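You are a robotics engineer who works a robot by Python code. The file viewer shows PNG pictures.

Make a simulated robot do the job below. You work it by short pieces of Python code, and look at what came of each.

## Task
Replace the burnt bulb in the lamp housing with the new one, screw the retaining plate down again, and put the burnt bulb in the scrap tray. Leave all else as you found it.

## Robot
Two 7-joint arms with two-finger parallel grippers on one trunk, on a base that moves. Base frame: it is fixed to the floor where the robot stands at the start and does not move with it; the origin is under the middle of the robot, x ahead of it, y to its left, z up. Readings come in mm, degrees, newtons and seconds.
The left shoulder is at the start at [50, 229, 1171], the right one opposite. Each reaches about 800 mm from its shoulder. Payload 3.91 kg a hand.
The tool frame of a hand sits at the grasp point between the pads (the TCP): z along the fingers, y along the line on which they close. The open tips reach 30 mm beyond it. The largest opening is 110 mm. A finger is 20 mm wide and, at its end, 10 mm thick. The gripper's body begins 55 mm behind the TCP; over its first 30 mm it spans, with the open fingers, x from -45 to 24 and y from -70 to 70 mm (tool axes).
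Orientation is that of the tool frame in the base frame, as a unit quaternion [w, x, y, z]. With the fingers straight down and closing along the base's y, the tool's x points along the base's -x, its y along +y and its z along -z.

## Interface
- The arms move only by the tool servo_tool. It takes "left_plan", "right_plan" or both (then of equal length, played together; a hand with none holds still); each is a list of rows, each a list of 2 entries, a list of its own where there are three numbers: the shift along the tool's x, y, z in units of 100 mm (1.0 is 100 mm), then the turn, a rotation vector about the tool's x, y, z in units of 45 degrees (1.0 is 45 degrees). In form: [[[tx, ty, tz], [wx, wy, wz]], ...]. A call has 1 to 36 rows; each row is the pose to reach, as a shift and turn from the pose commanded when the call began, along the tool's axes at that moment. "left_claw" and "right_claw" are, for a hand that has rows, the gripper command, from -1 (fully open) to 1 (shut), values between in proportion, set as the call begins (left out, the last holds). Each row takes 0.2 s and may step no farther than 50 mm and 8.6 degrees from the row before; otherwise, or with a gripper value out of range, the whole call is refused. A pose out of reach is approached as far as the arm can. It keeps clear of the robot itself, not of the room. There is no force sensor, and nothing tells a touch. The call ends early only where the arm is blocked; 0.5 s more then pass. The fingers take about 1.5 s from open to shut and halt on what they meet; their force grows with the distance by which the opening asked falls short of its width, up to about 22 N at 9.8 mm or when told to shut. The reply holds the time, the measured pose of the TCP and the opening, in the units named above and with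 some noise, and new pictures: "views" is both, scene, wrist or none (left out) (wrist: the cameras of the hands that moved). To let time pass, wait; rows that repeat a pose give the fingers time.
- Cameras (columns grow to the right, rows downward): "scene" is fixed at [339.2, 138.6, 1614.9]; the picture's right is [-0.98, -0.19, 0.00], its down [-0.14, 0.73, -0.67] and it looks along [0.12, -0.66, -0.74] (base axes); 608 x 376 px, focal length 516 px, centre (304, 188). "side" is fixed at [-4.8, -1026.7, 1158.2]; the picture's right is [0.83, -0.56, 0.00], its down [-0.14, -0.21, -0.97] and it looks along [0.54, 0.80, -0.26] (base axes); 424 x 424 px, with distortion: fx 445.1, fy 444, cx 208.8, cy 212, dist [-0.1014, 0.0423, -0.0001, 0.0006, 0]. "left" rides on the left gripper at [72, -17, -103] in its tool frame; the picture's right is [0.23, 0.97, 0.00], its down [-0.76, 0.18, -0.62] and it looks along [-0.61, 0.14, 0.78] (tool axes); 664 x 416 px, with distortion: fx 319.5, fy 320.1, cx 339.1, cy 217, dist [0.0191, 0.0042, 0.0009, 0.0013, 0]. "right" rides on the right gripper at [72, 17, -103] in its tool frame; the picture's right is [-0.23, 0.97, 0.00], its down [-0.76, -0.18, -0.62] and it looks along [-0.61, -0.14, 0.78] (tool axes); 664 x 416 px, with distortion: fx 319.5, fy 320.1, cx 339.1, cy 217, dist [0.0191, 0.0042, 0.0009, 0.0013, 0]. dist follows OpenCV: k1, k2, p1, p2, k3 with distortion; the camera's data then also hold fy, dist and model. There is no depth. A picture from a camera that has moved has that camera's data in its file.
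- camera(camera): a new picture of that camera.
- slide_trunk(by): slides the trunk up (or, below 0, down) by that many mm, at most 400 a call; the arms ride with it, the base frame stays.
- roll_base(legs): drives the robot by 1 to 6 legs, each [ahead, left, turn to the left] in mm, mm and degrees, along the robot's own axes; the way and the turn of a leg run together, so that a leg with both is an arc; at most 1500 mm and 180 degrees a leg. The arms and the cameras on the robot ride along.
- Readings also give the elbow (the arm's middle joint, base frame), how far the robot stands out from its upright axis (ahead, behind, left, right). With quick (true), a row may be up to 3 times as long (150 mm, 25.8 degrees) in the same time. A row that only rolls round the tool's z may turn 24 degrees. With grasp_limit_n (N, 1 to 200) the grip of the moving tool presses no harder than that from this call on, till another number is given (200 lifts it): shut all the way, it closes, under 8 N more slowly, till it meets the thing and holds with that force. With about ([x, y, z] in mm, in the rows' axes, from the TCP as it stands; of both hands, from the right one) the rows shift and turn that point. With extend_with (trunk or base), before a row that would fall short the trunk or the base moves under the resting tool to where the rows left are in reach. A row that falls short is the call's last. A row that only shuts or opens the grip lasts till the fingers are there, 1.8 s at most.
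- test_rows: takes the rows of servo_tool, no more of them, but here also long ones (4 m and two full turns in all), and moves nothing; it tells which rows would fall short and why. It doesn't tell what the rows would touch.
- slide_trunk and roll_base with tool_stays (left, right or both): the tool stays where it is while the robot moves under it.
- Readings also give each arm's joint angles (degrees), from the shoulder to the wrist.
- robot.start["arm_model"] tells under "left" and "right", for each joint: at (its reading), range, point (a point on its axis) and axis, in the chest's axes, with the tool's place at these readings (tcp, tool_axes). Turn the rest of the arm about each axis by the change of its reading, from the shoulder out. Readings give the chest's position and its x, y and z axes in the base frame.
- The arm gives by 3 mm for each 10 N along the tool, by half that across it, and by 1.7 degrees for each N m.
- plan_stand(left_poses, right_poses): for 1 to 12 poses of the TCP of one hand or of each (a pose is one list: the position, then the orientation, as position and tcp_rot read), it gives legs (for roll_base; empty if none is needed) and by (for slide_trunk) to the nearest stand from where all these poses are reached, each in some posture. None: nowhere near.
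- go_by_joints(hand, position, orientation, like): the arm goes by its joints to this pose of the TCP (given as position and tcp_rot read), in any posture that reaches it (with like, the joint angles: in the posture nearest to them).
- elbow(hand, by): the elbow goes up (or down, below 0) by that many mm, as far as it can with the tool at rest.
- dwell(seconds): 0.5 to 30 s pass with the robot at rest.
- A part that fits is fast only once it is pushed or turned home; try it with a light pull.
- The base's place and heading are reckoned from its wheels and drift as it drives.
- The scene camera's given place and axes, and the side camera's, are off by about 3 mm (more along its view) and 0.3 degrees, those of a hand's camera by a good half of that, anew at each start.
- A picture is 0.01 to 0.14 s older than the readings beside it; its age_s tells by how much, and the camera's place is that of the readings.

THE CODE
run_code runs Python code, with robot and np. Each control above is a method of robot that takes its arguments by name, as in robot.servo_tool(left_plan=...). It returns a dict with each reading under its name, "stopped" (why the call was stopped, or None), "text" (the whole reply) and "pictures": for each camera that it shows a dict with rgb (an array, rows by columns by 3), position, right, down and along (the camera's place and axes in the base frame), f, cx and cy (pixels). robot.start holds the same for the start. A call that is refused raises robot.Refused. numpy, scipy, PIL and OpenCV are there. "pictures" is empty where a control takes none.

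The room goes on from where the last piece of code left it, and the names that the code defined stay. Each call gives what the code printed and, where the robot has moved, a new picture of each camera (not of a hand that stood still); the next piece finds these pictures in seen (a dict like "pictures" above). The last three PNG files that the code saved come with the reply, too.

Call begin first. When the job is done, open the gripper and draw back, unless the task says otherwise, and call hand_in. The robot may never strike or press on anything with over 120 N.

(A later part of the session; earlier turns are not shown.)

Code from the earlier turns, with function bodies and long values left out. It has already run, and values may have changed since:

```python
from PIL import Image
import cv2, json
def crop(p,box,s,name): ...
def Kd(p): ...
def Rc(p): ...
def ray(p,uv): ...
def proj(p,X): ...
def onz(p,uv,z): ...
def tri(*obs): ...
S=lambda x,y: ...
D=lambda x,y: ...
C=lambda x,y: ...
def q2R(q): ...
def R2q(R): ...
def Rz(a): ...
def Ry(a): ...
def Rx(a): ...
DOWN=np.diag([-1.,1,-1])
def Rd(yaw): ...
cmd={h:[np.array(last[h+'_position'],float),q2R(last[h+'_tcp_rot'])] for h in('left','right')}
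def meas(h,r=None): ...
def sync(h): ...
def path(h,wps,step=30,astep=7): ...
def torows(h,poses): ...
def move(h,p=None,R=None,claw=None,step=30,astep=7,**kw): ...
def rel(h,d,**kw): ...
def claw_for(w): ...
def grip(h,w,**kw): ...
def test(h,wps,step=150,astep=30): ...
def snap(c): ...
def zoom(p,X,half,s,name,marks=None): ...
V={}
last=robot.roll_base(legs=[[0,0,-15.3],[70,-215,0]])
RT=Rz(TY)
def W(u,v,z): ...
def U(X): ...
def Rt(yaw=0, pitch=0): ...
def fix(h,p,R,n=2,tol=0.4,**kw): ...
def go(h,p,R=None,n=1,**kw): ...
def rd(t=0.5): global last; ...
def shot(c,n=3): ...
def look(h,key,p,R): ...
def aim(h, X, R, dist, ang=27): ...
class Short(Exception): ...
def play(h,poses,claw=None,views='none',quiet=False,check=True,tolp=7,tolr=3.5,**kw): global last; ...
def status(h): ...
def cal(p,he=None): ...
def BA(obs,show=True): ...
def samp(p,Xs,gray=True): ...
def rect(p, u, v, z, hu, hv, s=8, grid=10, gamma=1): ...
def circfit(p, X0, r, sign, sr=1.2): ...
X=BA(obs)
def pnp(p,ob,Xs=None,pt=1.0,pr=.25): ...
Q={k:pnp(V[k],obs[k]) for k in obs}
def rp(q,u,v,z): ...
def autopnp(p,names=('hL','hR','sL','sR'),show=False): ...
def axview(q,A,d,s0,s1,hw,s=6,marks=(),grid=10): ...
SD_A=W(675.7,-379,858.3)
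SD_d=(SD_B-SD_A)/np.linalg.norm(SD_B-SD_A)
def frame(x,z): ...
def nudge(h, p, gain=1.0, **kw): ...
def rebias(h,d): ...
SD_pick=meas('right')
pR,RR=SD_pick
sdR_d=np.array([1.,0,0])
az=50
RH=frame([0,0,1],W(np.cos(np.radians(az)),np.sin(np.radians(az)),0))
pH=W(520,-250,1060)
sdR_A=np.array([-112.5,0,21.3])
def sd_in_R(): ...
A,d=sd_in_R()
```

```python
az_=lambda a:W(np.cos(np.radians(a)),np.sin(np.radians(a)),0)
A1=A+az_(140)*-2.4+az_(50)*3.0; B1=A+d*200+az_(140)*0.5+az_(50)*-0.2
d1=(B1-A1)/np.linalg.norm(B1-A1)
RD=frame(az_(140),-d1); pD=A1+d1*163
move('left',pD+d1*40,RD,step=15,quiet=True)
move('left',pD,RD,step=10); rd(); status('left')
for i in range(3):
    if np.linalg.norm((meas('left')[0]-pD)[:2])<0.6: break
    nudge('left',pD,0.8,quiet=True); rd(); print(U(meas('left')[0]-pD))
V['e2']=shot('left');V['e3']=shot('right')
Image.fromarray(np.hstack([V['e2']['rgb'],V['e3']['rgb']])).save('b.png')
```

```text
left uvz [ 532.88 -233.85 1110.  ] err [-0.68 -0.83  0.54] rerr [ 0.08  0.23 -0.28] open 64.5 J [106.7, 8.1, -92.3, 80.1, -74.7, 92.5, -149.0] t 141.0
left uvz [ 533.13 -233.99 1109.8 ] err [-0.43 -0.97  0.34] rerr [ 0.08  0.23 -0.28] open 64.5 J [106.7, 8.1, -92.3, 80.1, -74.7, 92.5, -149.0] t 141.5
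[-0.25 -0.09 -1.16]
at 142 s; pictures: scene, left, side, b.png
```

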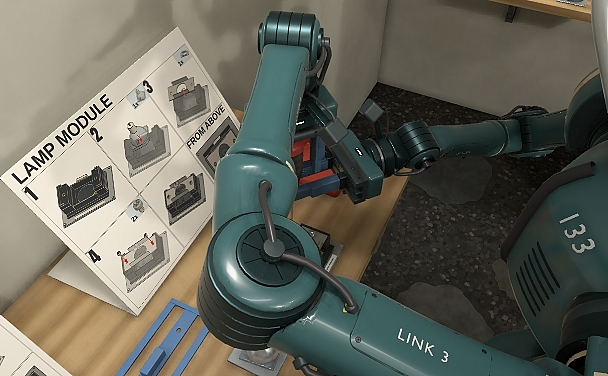

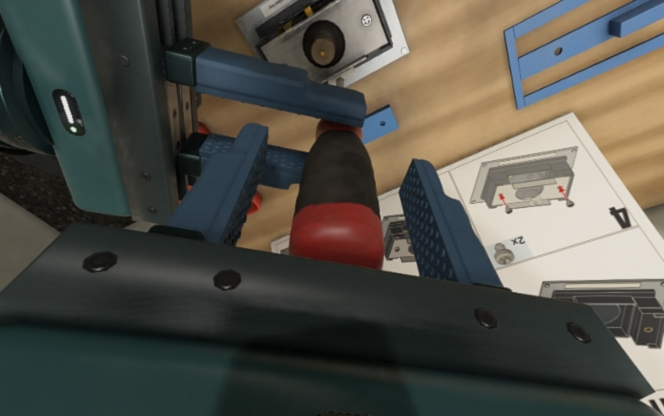

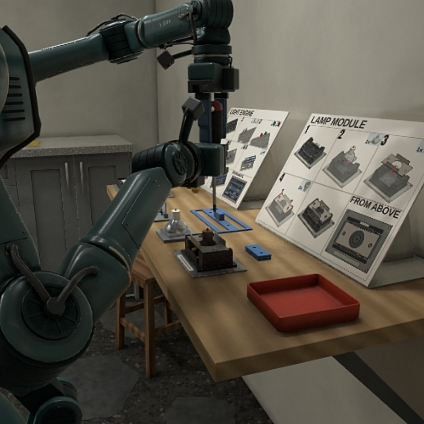

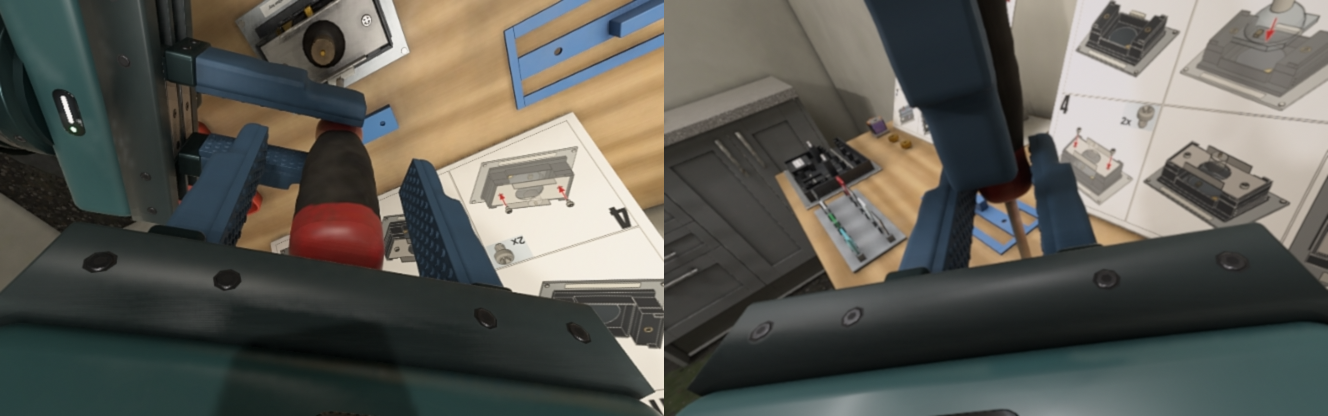

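```python
grip('left',0); rd(); status('left'); status('right')
assert 27<last['left_opening']<36
HO={'left':meas('left'),'right':meas('right')}
grip('right',70); rd(); status('left')
move('right',cmd['right'][0]-RH[:,2]*70,RH); rd()
V['e4']=shot('left');V['e5']=shot('right')
Image.fromarray(np.hstack([V['e4']['rgb'],V['e5']['rgb']])).save('b.png')
```

```text
left uvz [ 533.4  -233.09 1108.4 ] err [-0.5  -0.84 -0.78] rerr [ 0.08  0.23 -0.28] open 29.4 J [106.7, 8.3, -92.3, 80.1, -74.7, 92.6, -149.2] t 143.4
left uvz [ 533.4  -233.09 1108.4 ] err [-0.5  -0.84 -0.78] rerr [ 0.08  0.23 -0.28] open 29.4 J [106.7, 8.3, -92.3, 80.1, -74.7, 92.6, -149.2] t 143.9
right uvz [ 519.47 -249.87 1059.  ] err [-0.53  0.13 -1.  ] rerr [-0.27  0.12 -0.1 ] open 26.8 J [21.3, 39.1, -39.8, 127.4, -152.2, 22.8, 17.9] t 143.9
right uvz [ 519.57 -249.84 1059.2 ] err [-0.43  0.16 -0.8 ] rerr [-0.34  0.07 -0.18] open 70.1 J [21.3, 39.1, -39.8, 127.4, -152.1, 22.8, 17.9] t 144.9
left uvz [ 533.4  -233.09 1108.1 ] err [-0.5  -0.84 -1.08] rerr [ 0.08  0.23 -0.28] open 29.4 J [106.6, 8.3, -92.3, 80.2, -74.7, 92.5, -149.1] t 145.4
right uvz [ 476.53 -301.75 1061.1 ] err [1.53 1.88 1.1 ] rerr [-0.4   0.03  0.05] open 70.1 J [6.0, 49.2, -26.6, 136.8, -140.3, 18.4, 8.8] t 146.5
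at 147 s; pictures: scene, right, left, side, b.png
```

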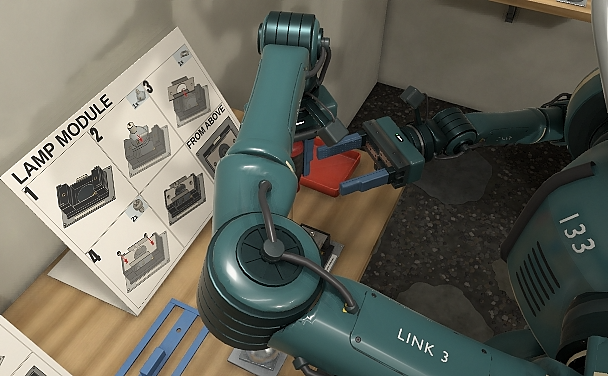

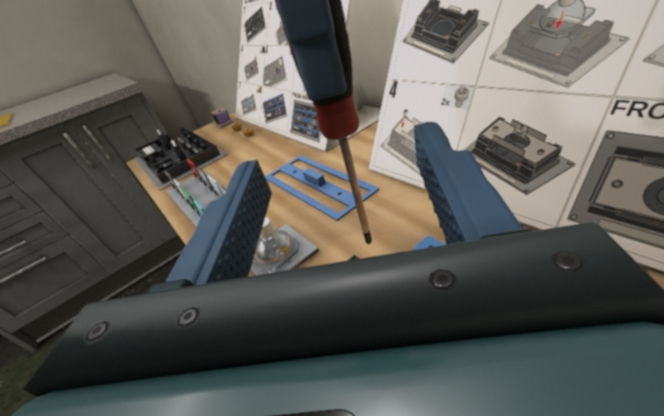

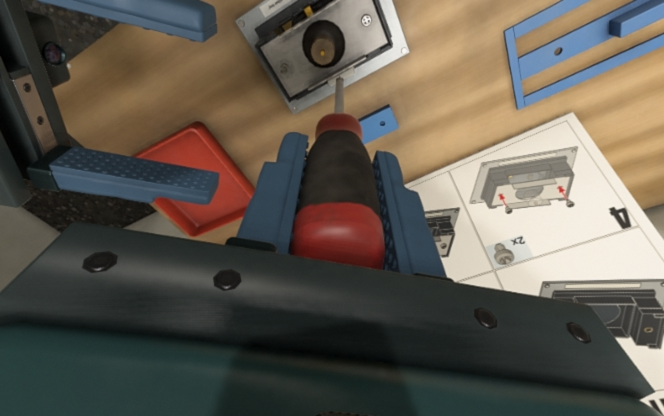

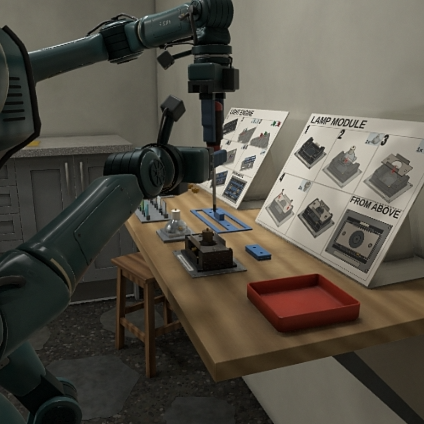

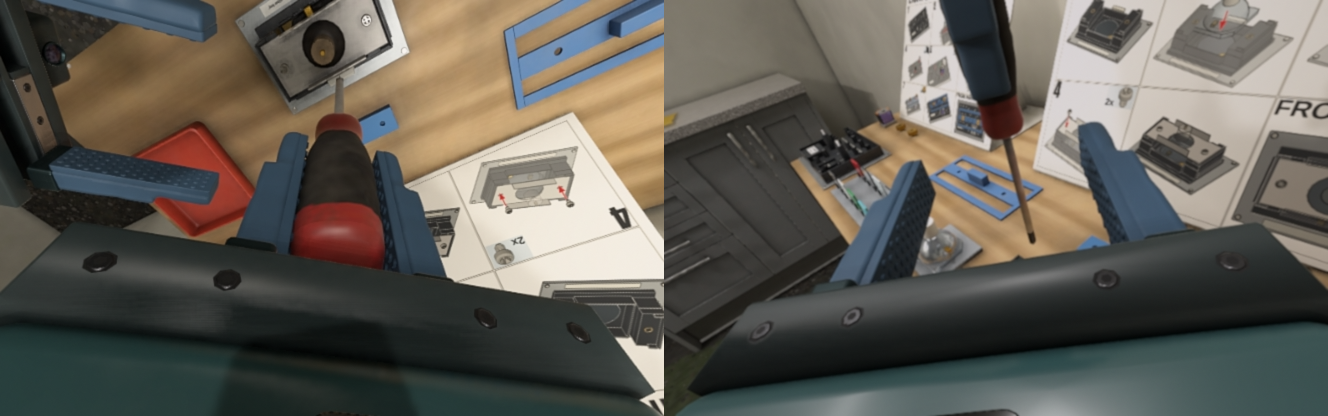

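```python
move('right',W(500,-275,1010),RH,claw=-1,quiet=True) if False else None
pr,Rr=meas('right')
tipw=pr+Rr@np.array([38,10,-10.])
print(U(tipw))
move('left',[*cmd['left'][0][:2],tipw[2]+163],Rt(-40),quiet=True)
move('left',tipw+[0,0,163],Rt(-40))
def roll(h,deg,step=20,dz=0,**kw):
    # turn about the tool's z by deg (yaw counter-clockwise from above when the fingers point down)
    p,R=cmd[h]; n=int(np.ceil(abs(deg)/step))
    return play(h,[(p+R[:,2]*(-dz*i/n),R@Rz(-deg*i/n)) for i in range(1,n+1)],**kw)
TC=[]
for i in range(8):
    if i: roll('left',30 if i<4 else 45,quiet=True)
    rd(1); s=shot('right',4); TC.append((meas('left'),s,shot('left',3))); print(last['left_joint angles'][6],U(meas('left')[0]))
ims=[]
for (p,R),s,_ in TC:
    ims.append(axview(cal(s),p+R@[0,0,163],-R[:,2],-8,60,10,s=10,grid=5))
Image.fromarray(np.vstack([np.hstack(ims[i:i+2]) for i in range(0,8,2)])).save('a.png')
Image.fromarray(TC[0][1]['rgb']).save('b.png')
```

```text
[ 478.67 -317.66 1099.08]
left uvz [ 480.47 -321.08 1262.1 ] err [ 1.8  -3.43  0.02] rerr [-0.09  0.14 -0.28] open 29.5 J [122.0, -11.0, -82.6, 55.0, -63.8, 107.8, -148.8] t 149.9
-148.8 [ 480.66 -320.62 1262.  ]
-119.5 [ 480.88 -320.67 1262.9 ]
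-90.8 [ 479.91 -318.96 1261.1 ]
-61.9 [ 478.79 -319.05 1261.7 ]
-18.9 [ 477.5  -318.47 1261.1 ]
22.4 [ 477.67 -318.73 1261.7 ]
63.4 [ 477.66 -319.46 1262.  ]
105.8 [ 478.09 -319.14 1261.9 ]
at 164 s; pictures: scene, left, side, a.png, b.png
```

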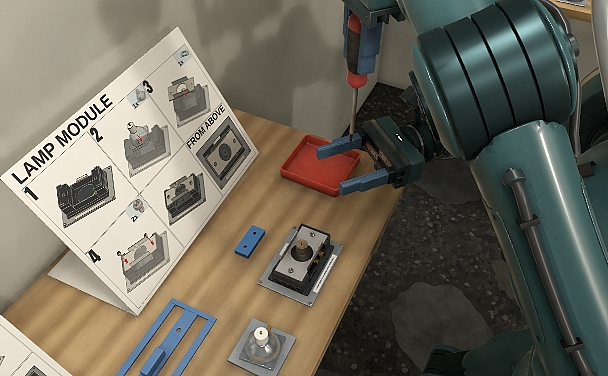

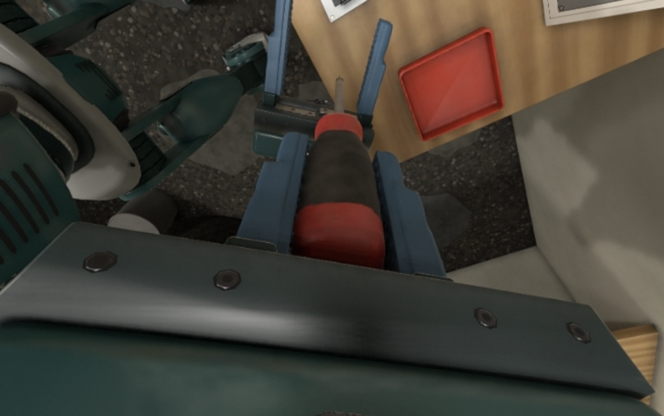

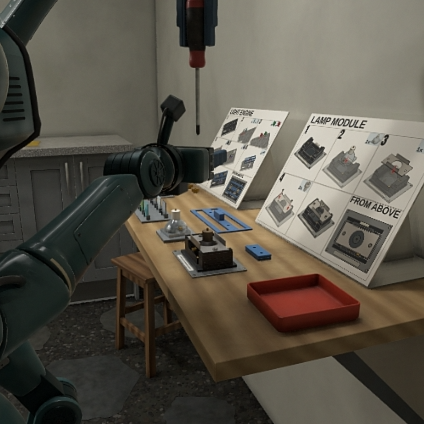

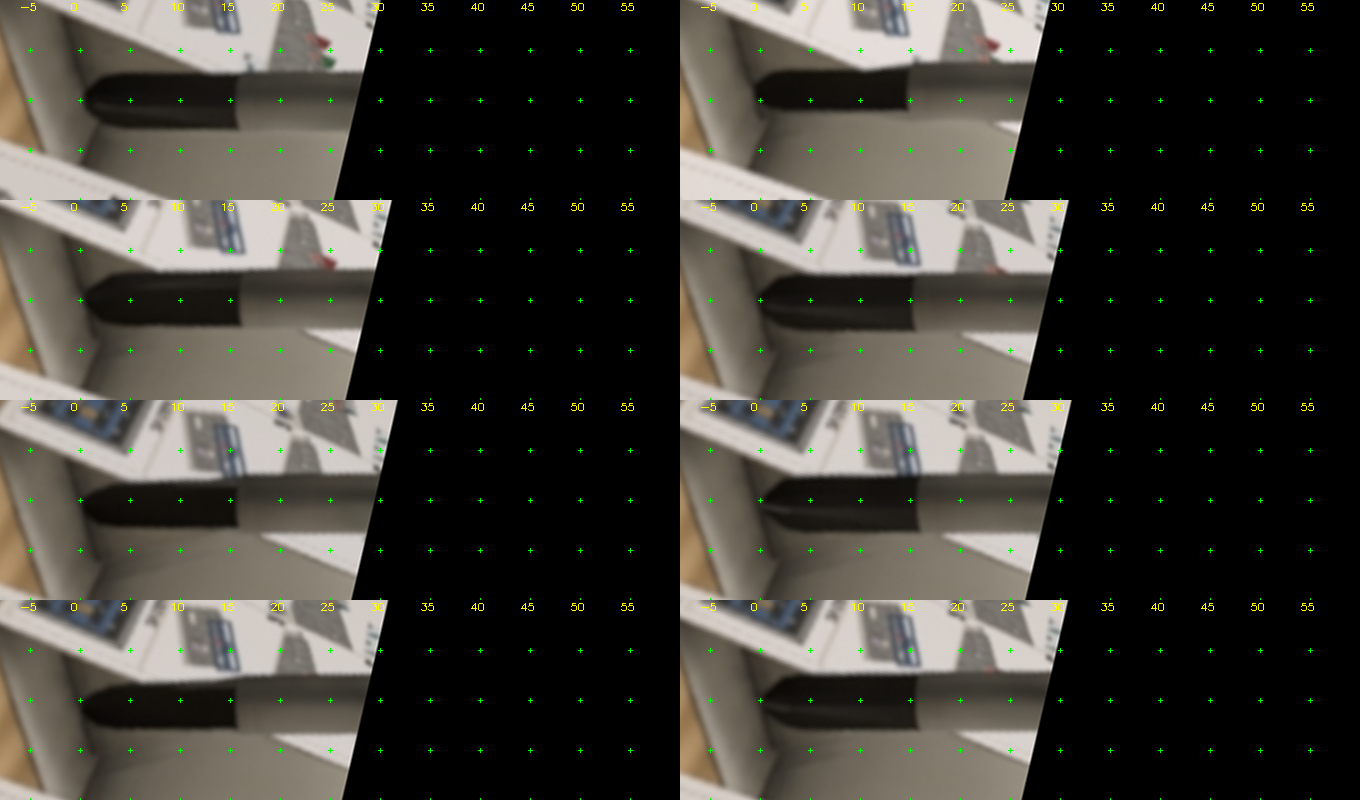

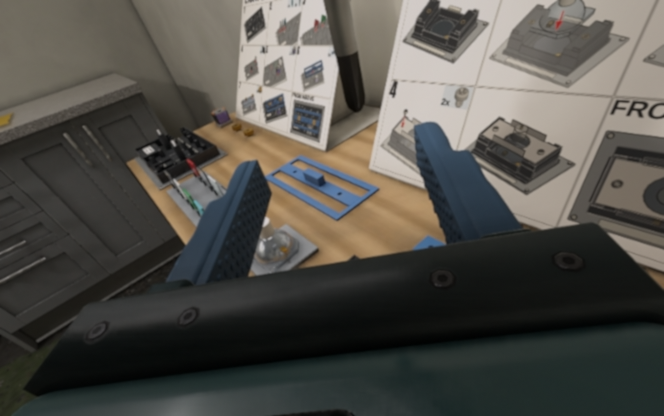

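```python
def norm(a):
    a=a.astype(float); lo,hi=np.percentile(a,[0.5,99.5]); return np.clip((a-lo)/(hi-lo)*255,0,255).astype(np.uint8)
rows=[]
for n in('sL','sR'):
    u,v,z=U(X[n])
    ks=['b0','a2','b1','b2','c4','c7','d0','c3']
    ims=[norm(rect(Q[k],u,v,891.2,7,7,20,grid=0)) for k in ks]
    for a in ims: cv2.drawMarker(a,(140,140),(0,255,0),cv2.MARKER_CROSS,9,1)
    rows+=[np.hstack(ims[:4]),np.hstack(ims[4:])]
Image.fromarray(np.vstack(rows)).save('a.png')
f=zoom(TC[0][2],(339,95),40,10,'b.png',marks=[TC[0][0][0]+TC[0][0][1]@[0,0,z] for z in(162.7,147.5,100)])
```

```text
b.png origin (299, 55) scale 10
at 164 s; pictures: a.png, b.png
```

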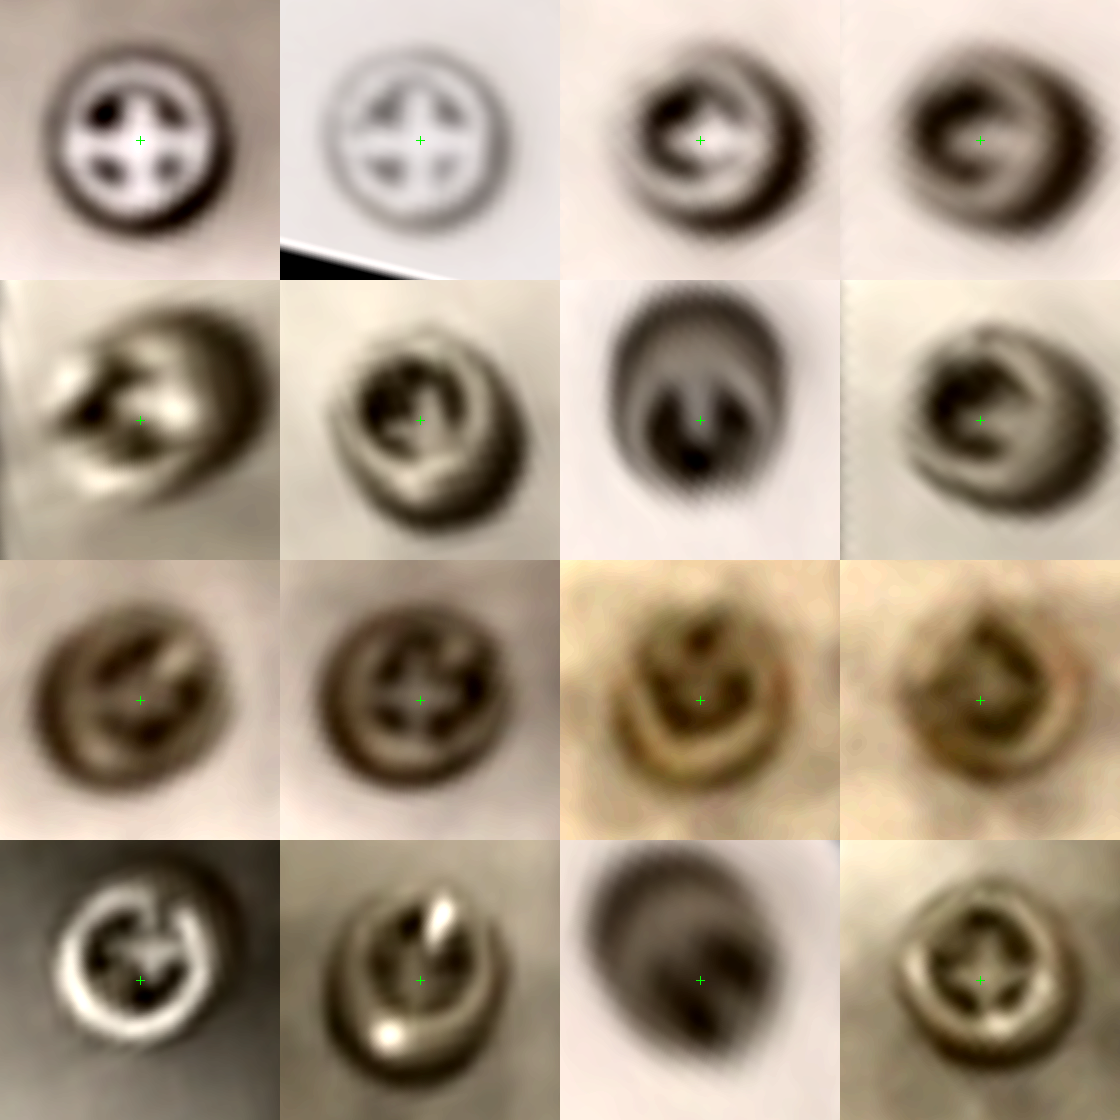

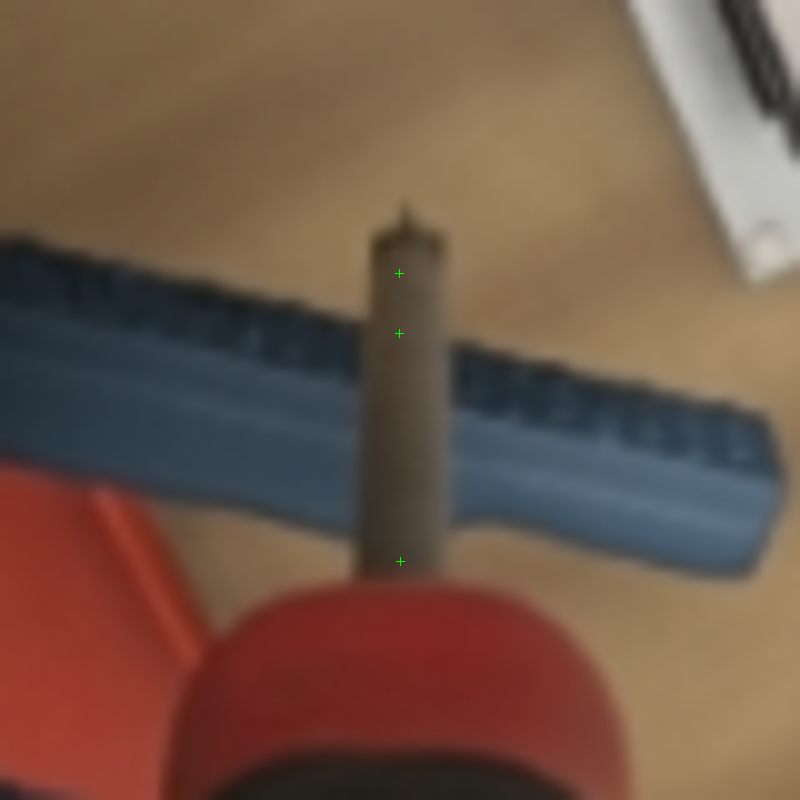

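```python
TIP=np.array([0,0,162.7])
pr,Rr=meas('right')
move('left',cmd['left'][0]+W(70,70,20),None,quiet=True)
roll('left',-120,quiet=True)
move('left',W(560,-120,1160),Rt(110))
def obs_pose(T,az=25,z=955,x=50,zz=10,pitch=0):
    zh=az_(az)*np.cos(np.radians(pitch))+np.array([0,0,-np.sin(np.radians(pitch))])
    R=frame(az_(az-90),zh); p=np.array(T,float)-R[:,0]*x-az_(az)*zz; p[2]=z
    return p,R
p,R=obs_pose(X['sR'])
print(U(p))
test('right',[(p+[0,0,70],R),(p,R)])
move('right',p+[0,0,70],R,claw=0.85)
print(U(last['right_elbow']))
```

```text
left uvz [ 560.48 -120.86 1161.4 ] err [ 0.48 -0.86  1.4 ] rerr [-0.05 -0.1  -0.22] open 29.5 J [124.2, 20.3, -111.5, 81.0, -57.3, 87.9, -17.0] t 168.5
[ 489.38 -240.48  955.  ]
right hand would fall short: row 3, 4, 5 (row 3: the arm would meet the robot's body; short by 3.0 mm and 4.0 degrees; another posture of the arm reaches the last pose; with extend_with the robot looks for a place from which the rows are in reach)
Traceback (most recent call last):
  File "code27", line 14, in <module>
    move('right',p+[0,0,70],R,claw=0.85)
    ~~~~^^^^^^^^^^^^^^^^^^^^^^^^^^^^^^^^
  File "code3", line 50, in move
    return play(h,path(h,[(p,R)],step,astep),claw,**kw)
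  File "code12", line 16, in play
    if not t.startswith('every row is in reach'): raise Short('not moved: '+t)
                                                  ^^^^^^^^^^^^^^^^^^^^^^^^^^^^
Short: not moved: right hand would fall short: row 11, 12, 13, 14 (row 11: the arm would meet the robot's body; short by 3.0 mm and 3.0 degrees; another posture of the arm reaches the last pose; with extend_with the robot looks for a place from which the rows are in reach)
at 168 s; pictures: scene, left, side
```

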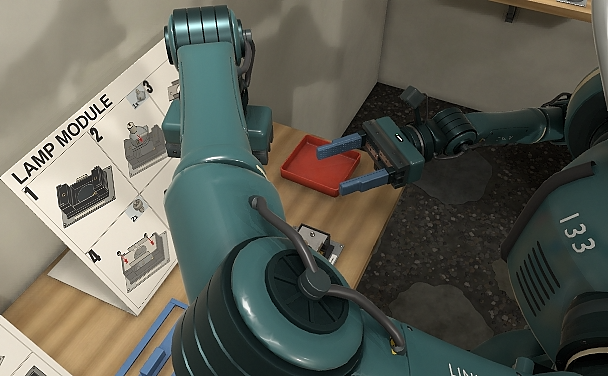

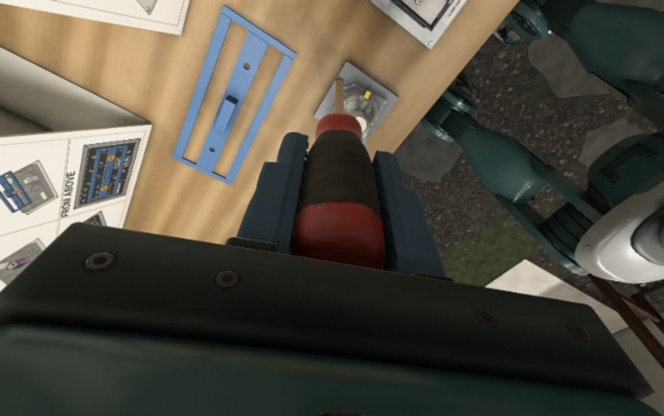

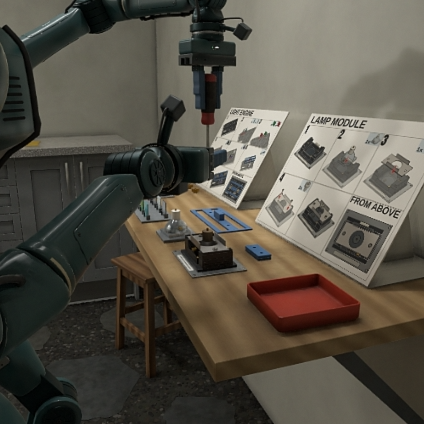

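```python
for az in(35,45,55,65):
  for n in('sR','sL'):
    p,R=obs_pose(X[n],az=az)
    print(az,n,U(p),end=' '); test('right',[(p+[0,0,70],R),(p,R)],step=50,astep=10)
```

```text
35 sR [ 482.7  -246.35  955.  ] every row is in reach
35 sL [ 482.43 -162.3   955.  ] right hand would fall short: row 8, 9, 10, 11, 12 (row 8: the arm would meet the robot's body; short by 14.0 mm and 9.0 degrees; another posture of the arm reaches the last pose; with extend_with the robot looks for a place from which the rows are in reach)
45 sR [ 477.14 -253.29  955.  ] every row is in reach
45 sL [ 476.88 -169.24  955.  ] right hand would fall short: row 10 (row 10: the arm would meet the robot's body; short by 7.0 mm and 4.0 degrees; another posture of the arm reaches the last pose; with extend_with the robot looks for a place from which the rows are in reach)
55 sR [ 472.88 -261.08  955.  ] every row is in reach
55 sL [ 472.61 -177.04  955.  ] every row is in reach
65 sR [ 470.03 -269.5   955.  ] every row is in reach
65 sL [ 469.76 -185.46  955.  ] every row is in reach
at 168 s; pictures: scene, side
```

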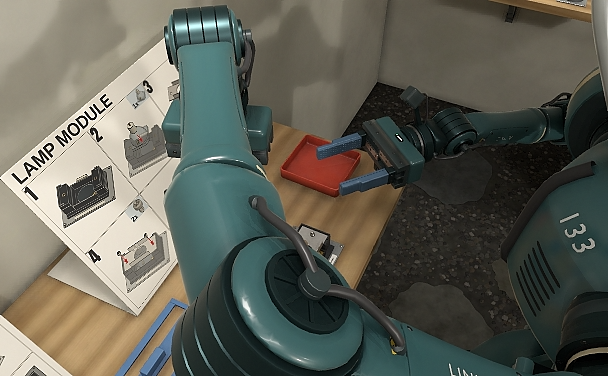

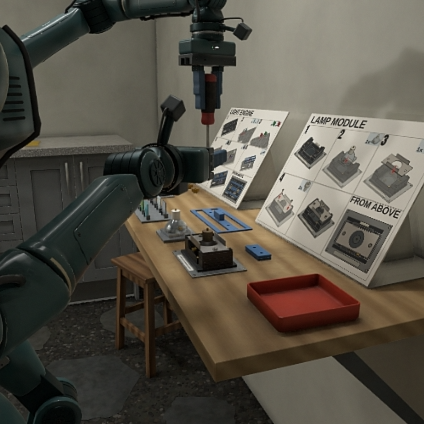

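```python
p,R=obs_pose(X['sR'],az=55)
move('right',p+[0,0,70],R,claw=0.85)
print(U(last['right_elbow']))
move('right',p+[0,0,5],R,step=15); rd(1)
print(U(last['right_elbow']))
V['f0']=shot('right',5)
f=zoom(cal(V['f0']),X['sR'],70,8,'a.png',marks=[X['sR'],X['sL'],X['pin'],X['hR'],X['hL']])
```

```text
right uvz [ 473.2  -261.85 1023.6 ] err [ 0.32 -0.77 -1.4 ] rerr [ 0.16 -0.03 -0.23] open 8.7 J [-2.9, 25.5, -19.3, 130.6, -115.5, 32.3, 55.7] t 171.5
[ 129.77 -566.62  907.4 ]
right uvz [ 472.49 -258.83  958.6 ] err [-0.39  2.25 -1.4 ] rerr [-0.11 -0.15 -0.2 ] open 8.7 J [-4.8, 29.9, -26.1, 121.3, -97.5, 20.8, 33.7] t 173.0
[ 119.85 -587.91  916.6 ]
a.png origin (466, -72) scale 8
at 174 s; pictures: scene, right, side, a.png
```

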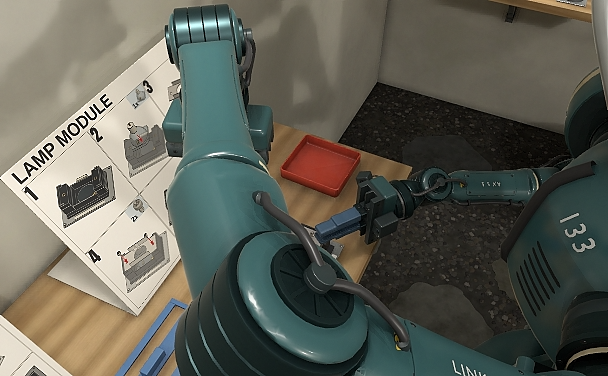

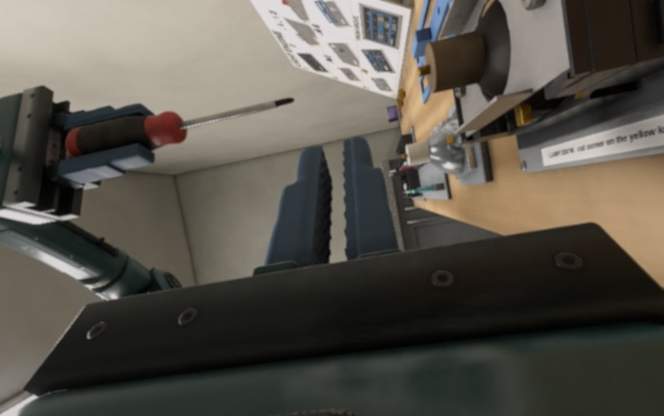

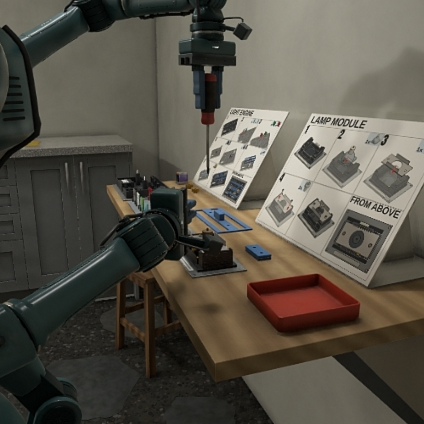

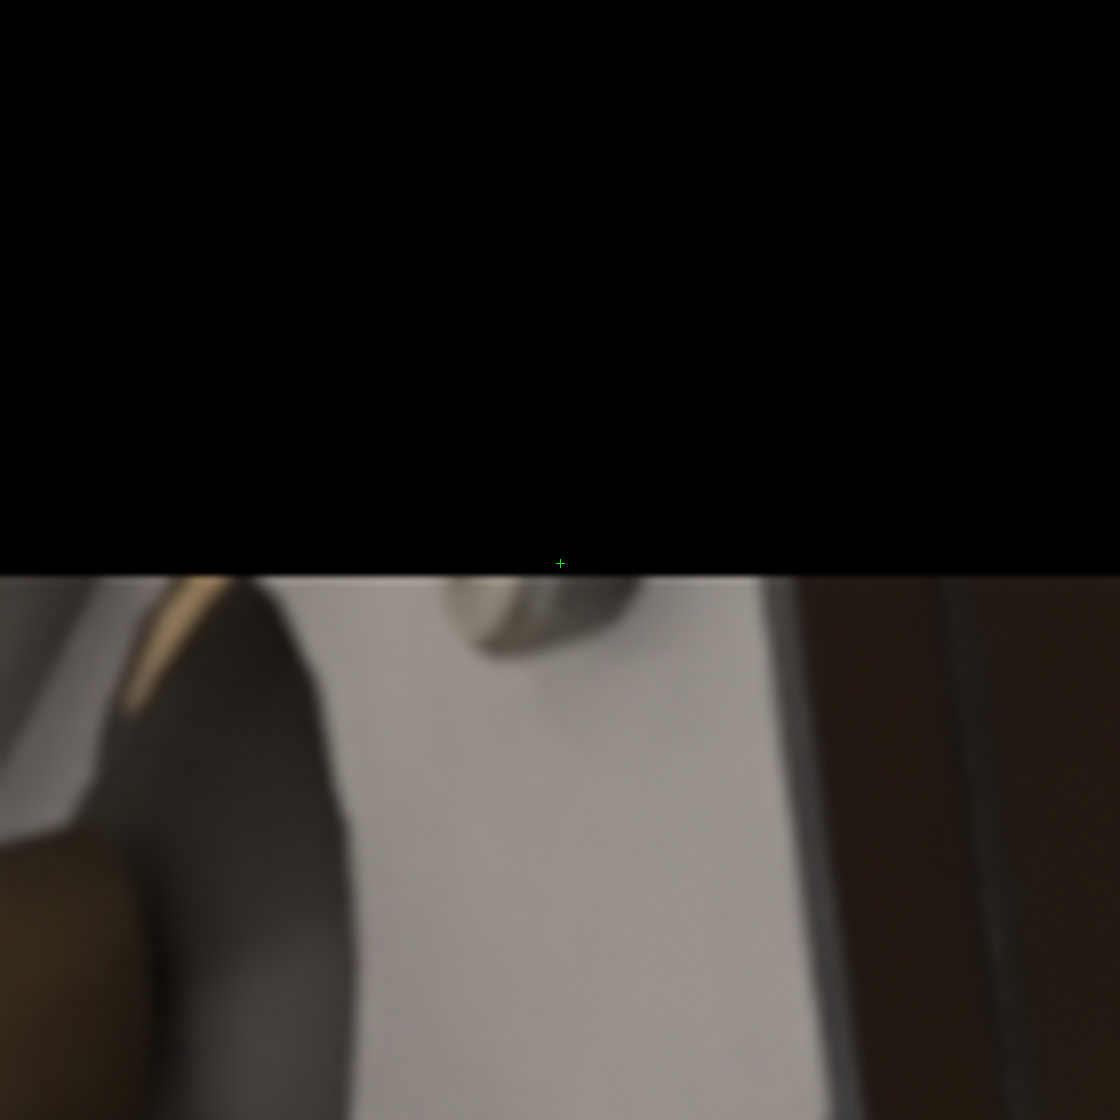

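```python
p,R=obs_pose(X['sR'],az=50,x=34,zz=18,z=950,pitch=8)
move('right',p,R,step=10); rd(1)
def side(q,T,hw=12,z0=-8,z1=25,s=16,grid=5):
    # upright view through the point T, facing the camera
    T=np.array(T,float); n=np.cross(T-q['position'],[0,0,1.]); n/=np.linalg.norm(n)
    zs=z1-(np.arange(int((z1-z0)*s))+.5)/s; ws=-hw+(np.arange(int(2*hw*s))+.5)/s
    G=T+zs[:,None,None]*np.array([0,0,1.])+ws[None,:,None]*n
    uv=proj(q,G.reshape(-1,3)).reshape(len(zs),len(ws),2).astype(np.float32)
    a=np.ascontiguousarray(cv2.remap(q['rgb'],uv[...,0],uv[...,1],cv2.INTER_CUBIC))
    a=(255*(a/255.)**.75).astype(np.uint8)
    if grid:
      for g in np.arange(np.ceil((T[2]+z0)/grid)*grid,T[2]+z1,grid):
        y=int((T[2]+z1-g)*s); cv2.putText(a,'%g'%g,(0,y+4),0,.4,(255,255,0),1)
        for w in np.arange(-(hw//grid)*grid,hw,grid): cv2.drawMarker(a,(int((hw+w)*s),y),(0,255,0),cv2.MARKER_CROSS,5,1)
    return a
def tipw():
    p,R=meas('left'); return p+R@TIP
V['f1']=shot('right',5)
SR=W(519.8,-281.7,891.2); SL=W(519.6,-197.3,891.2)
move('left',SR+[0,0,60]+[0,0,TIP[2]],Rt(-15),quiet=True)
move('left',SR+[0,0,9]+[0,0,TIP[2]],Rt(-15),step=12); rd(1); print(U(tipw()-SR))
V['f2']=shot('right',5);V['f3']=shot('left',5)
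Image.fromarray(np.hstack([side(cal(V['f1']),SR),side(cal(V['f2']),SR),side(cal(V['f3']),SR)])).save('a.png')
```

```text
right uvz [ 483.03 -274.23  948.3 ] err [ 1.08 -0.72 -1.7 ] rerr [ 0.01 -0.13 -0.05] open 8.7 J [-6.8, 26.1, -20.9, 123.9, -120.9, 29.4, 54.5] t 174.8
left uvz [ 517.98 -282.15 1062.4 ] err [-1.82 -0.45 -0.5 ] rerr [ 0.11  0.11 -0.38] open 29.4 J [106.2, 0.0, -99.5, 76.8, -71.9, 84.8, -121.3] t 181.1
[-2.08 -0.33  8.7 ]
at 182 s; pictures: scene, right, left, side, a.png
```

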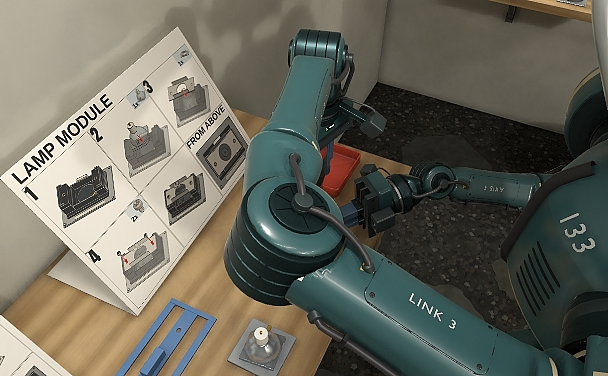

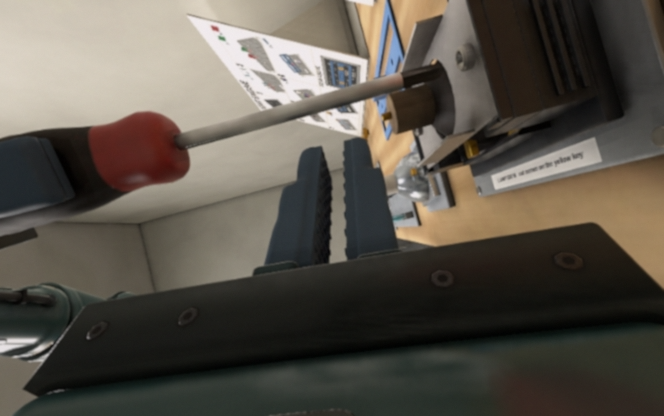

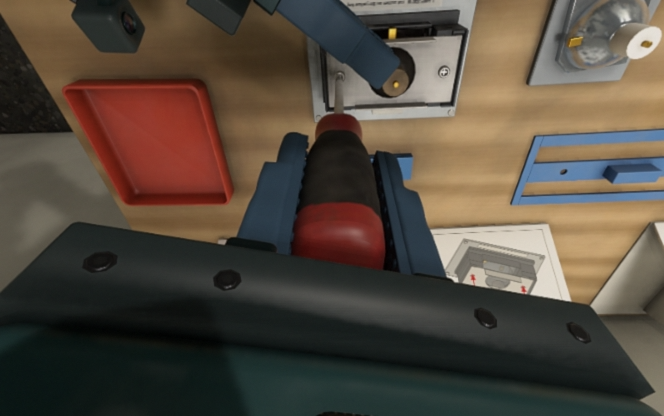

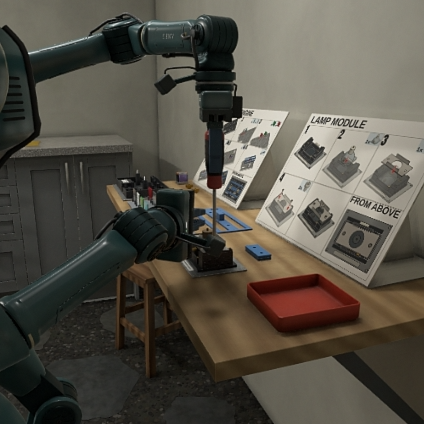

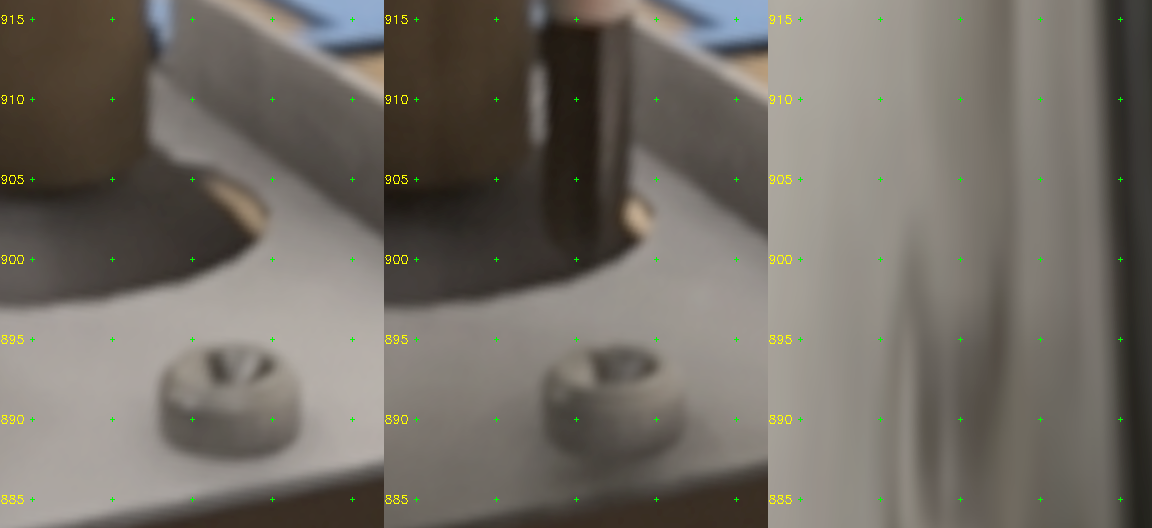

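```python
def tip_to(T,tol=0.4,tolz=0.8,n=8,verbose=True,w=0.5):
    T=np.array(T,float)
    for i in range(n):
        e=T-tipw()
        if np.linalg.norm(e[:2])<tol and abs(e[2])<tolz: break
        g=0.9 if np.linalg.norm(e)>3 else 0.6
        play('left',[(cmd['left'][0]+g*e,cmd['left'][1])],quiet=True,check=False); rd(w)
    if verbose: print('tip err',U(tipw()-T),'iters',i,'cmd-meas',U(cmd['left'][0]-meas('left')[0]))
def views(T,name='a.png',z0=-8,z1=25):
    r=cal(shot('right',4)); l=cal(shot('left',4)); u,v,z=U(T)
    a=side(r,T,z0=z0,z1=z1); h=a.shape[0]
    b=rect(l,u,v,z,h/32,h/32,16,grid=5)
    im=np.hstack([a,b[:h]])
    if name: Image.fromarray(im).save(name)
    return im
tip_to(SR+W(0,0.3,3.0))
_=views(SR)
```

```text
tip err [ 0.49  0.99 -1.  ] iters 7 cmd-meas [0.09 0.77 1.27]
at 190 s; pictures: scene, left, side, a.png
```

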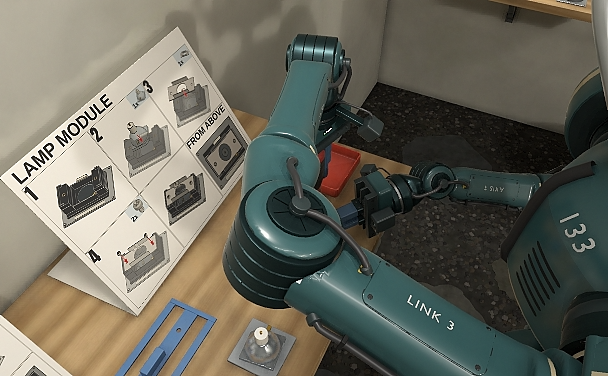

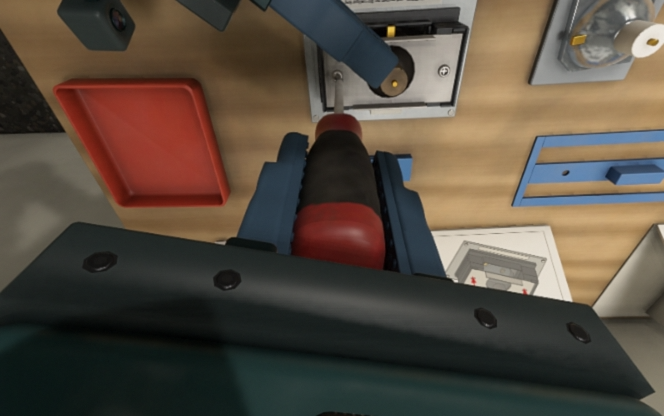

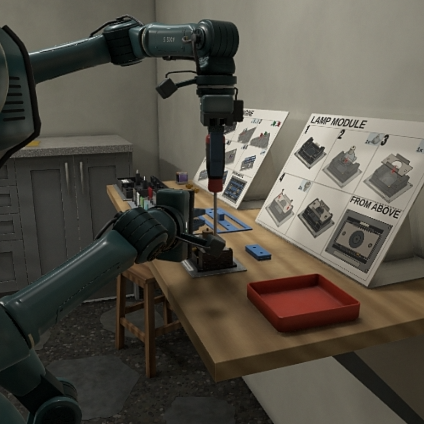

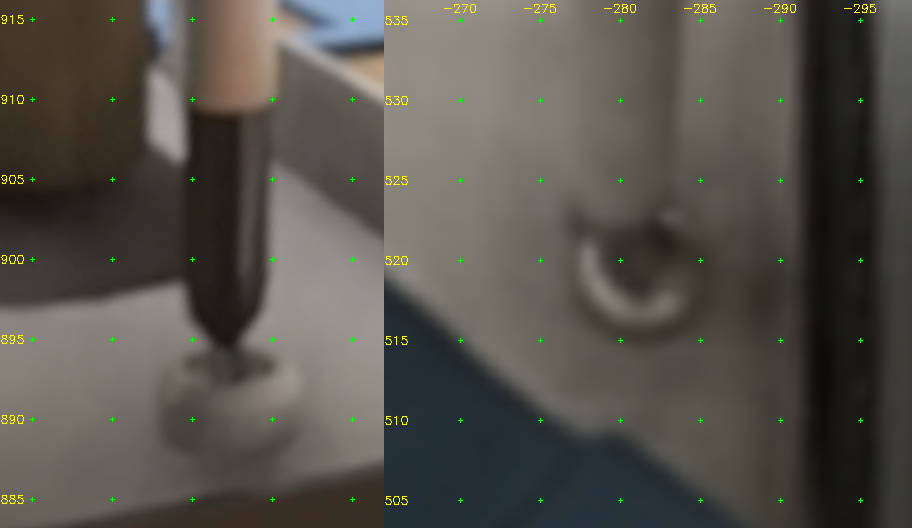

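```python
def st():
    p,R=meas('left'); Rr=RT.T@R@DOWN
    return 'tip %s cmd-meas %s yaw %.1f (cmd %.1f) open %s J7 %s'%(U(tipw()),U(cmd['left'][0]+cmd['left'][1]@TIP-tipw()),np.degrees(np.arctan2(Rr[1,0],Rr[0,0])),yawc(),last['left_opening'],last['left_joint angles'][6])
def yawc():
    Rr=RT.T@cmd['left'][1]@DOWN; return np.degrees(np.arctan2(Rr[1,0],Rr[0,0]))
ims=[]
rel('left',W(-0.3,-0.9,-1.5),quiet=True); rd(); print(st())
for i in range(4):
    rel('left',W(0,0,-1.5),quiet=True); rd(); print(st()); ims.append(side(cal(shot('right',3)),SR+W(2.2,-0.9,0),hw=9))
Image.fromarray(np.hstack(ims)).save('a.png')
```

```text
tip [ 519.9  -281.65  892.2 ] cmd-meas [0.51 1.12 0.77] yaw -15.4 (cmd -15.0) open 29.4 J7 -121.5
tip [ 521.06 -280.96  891.8 ] cmd-meas [-0.65  0.42 -0.33] yaw -15.3 (cmd -15.0) open 29.4 J7 -121.4
tip [ 519.69 -283.19  890.  ] cmd-meas [ 0.72  2.65 -0.03] yaw -15.3 (cmd -15.0) open 29.4 J7 -121.4
tip [ 519.92 -282.89  890.  ] cmd-meas [ 0.49  2.35 -1.53] yaw -15.3 (cmd -15.0) open 29.4 J7 -121.4
tip [ 519.82 -282.92  890.  ] cmd-meas [ 0.59  2.38 -3.03] yaw -15.3 (cmd -15.0) open 29.4 J7 -121.4
at 194 s; pictures: scene, left, side, a.png
```

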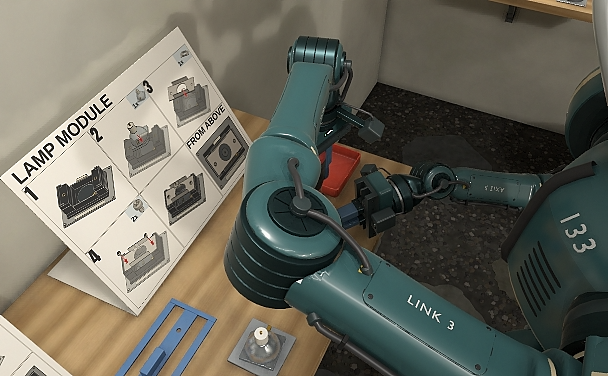

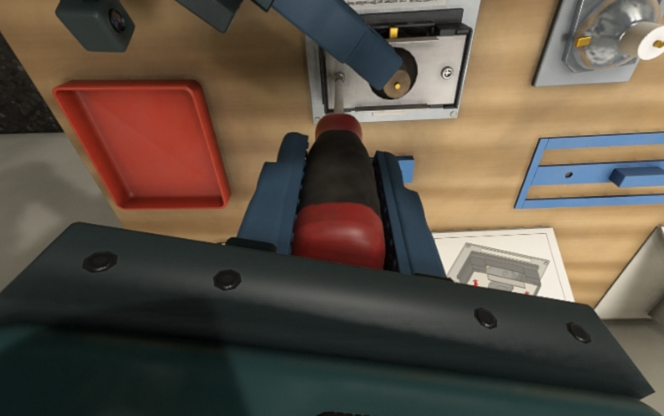

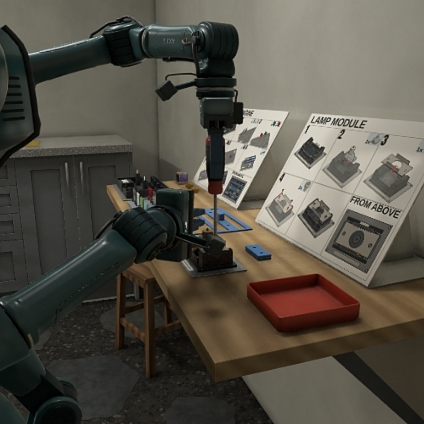

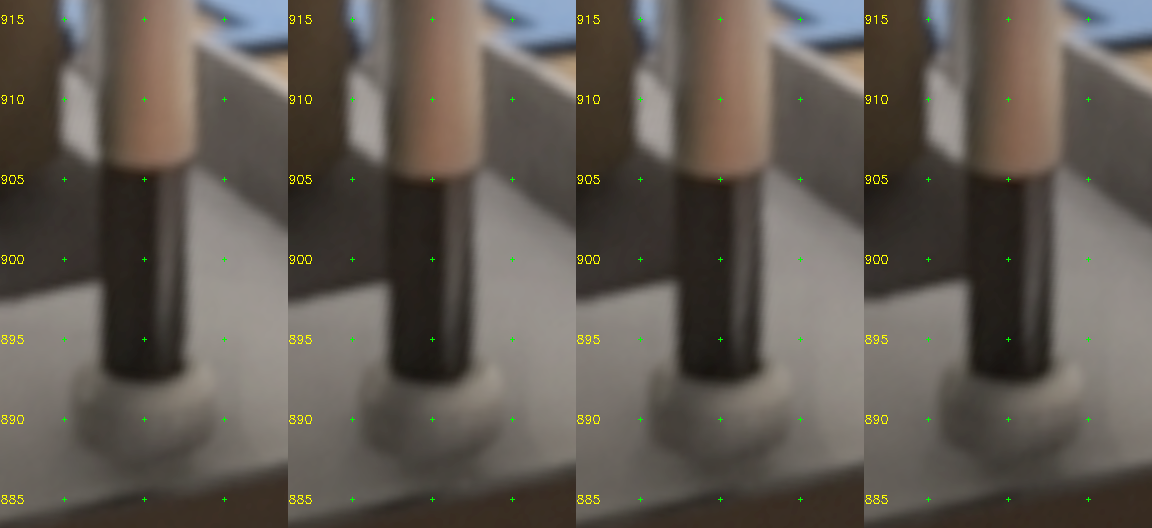

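```python
rel('left',W(-0.2,-1.3,0),quiet=True); rd(); print(st())
SRv=SR+W(2.2,-0.9,0)
ims=[]
for a in (20,25,45,90,90):
    roll('left',a,step=6 if a<40 else 12,quiet=True); rd(); print(st()); ims.append(side(cal(shot('right',3)),SRv,hw=8))
Image.fromarray(np.hstack(ims)).save('a.png')
```

```text
tip [ 520.61 -282.84  890.2 ] cmd-meas [-0.4   1.   -3.23] yaw -15.3 (cmd -15.0) open 29.4 J7 -121.2
tip [ 520.84 -282.95  890.21] cmd-meas [-0.63  1.12 -3.24] yaw 4.8 (cmd 5.0) open 29.4 J7 -101.4
tip [ 521.03 -282.63  890.3 ] cmd-meas [-0.82  0.79 -3.34] yaw 29.5 (cmd 30.0) open 29.4 J7 -77.7
tip [ 521.14 -282.1   890.41] cmd-meas [-0.93  0.27 -3.44] yaw 74.8 (cmd 75.0) open 29.4 J7 -33.3
tip [ 521.38 -283.14  890.5 ] cmd-meas [-1.17  1.31 -3.53] yaw 165.0 (cmd 165.0) open 29.1 J7 52.2
tip [ 521.34 -280.23  890.9 ] cmd-meas [-1.13 -1.61 -3.93] yaw -105.2 (cmd -105.0) open 29.1 J7 137.9
at 206 s; pictures: scene, left, side, a.png
```

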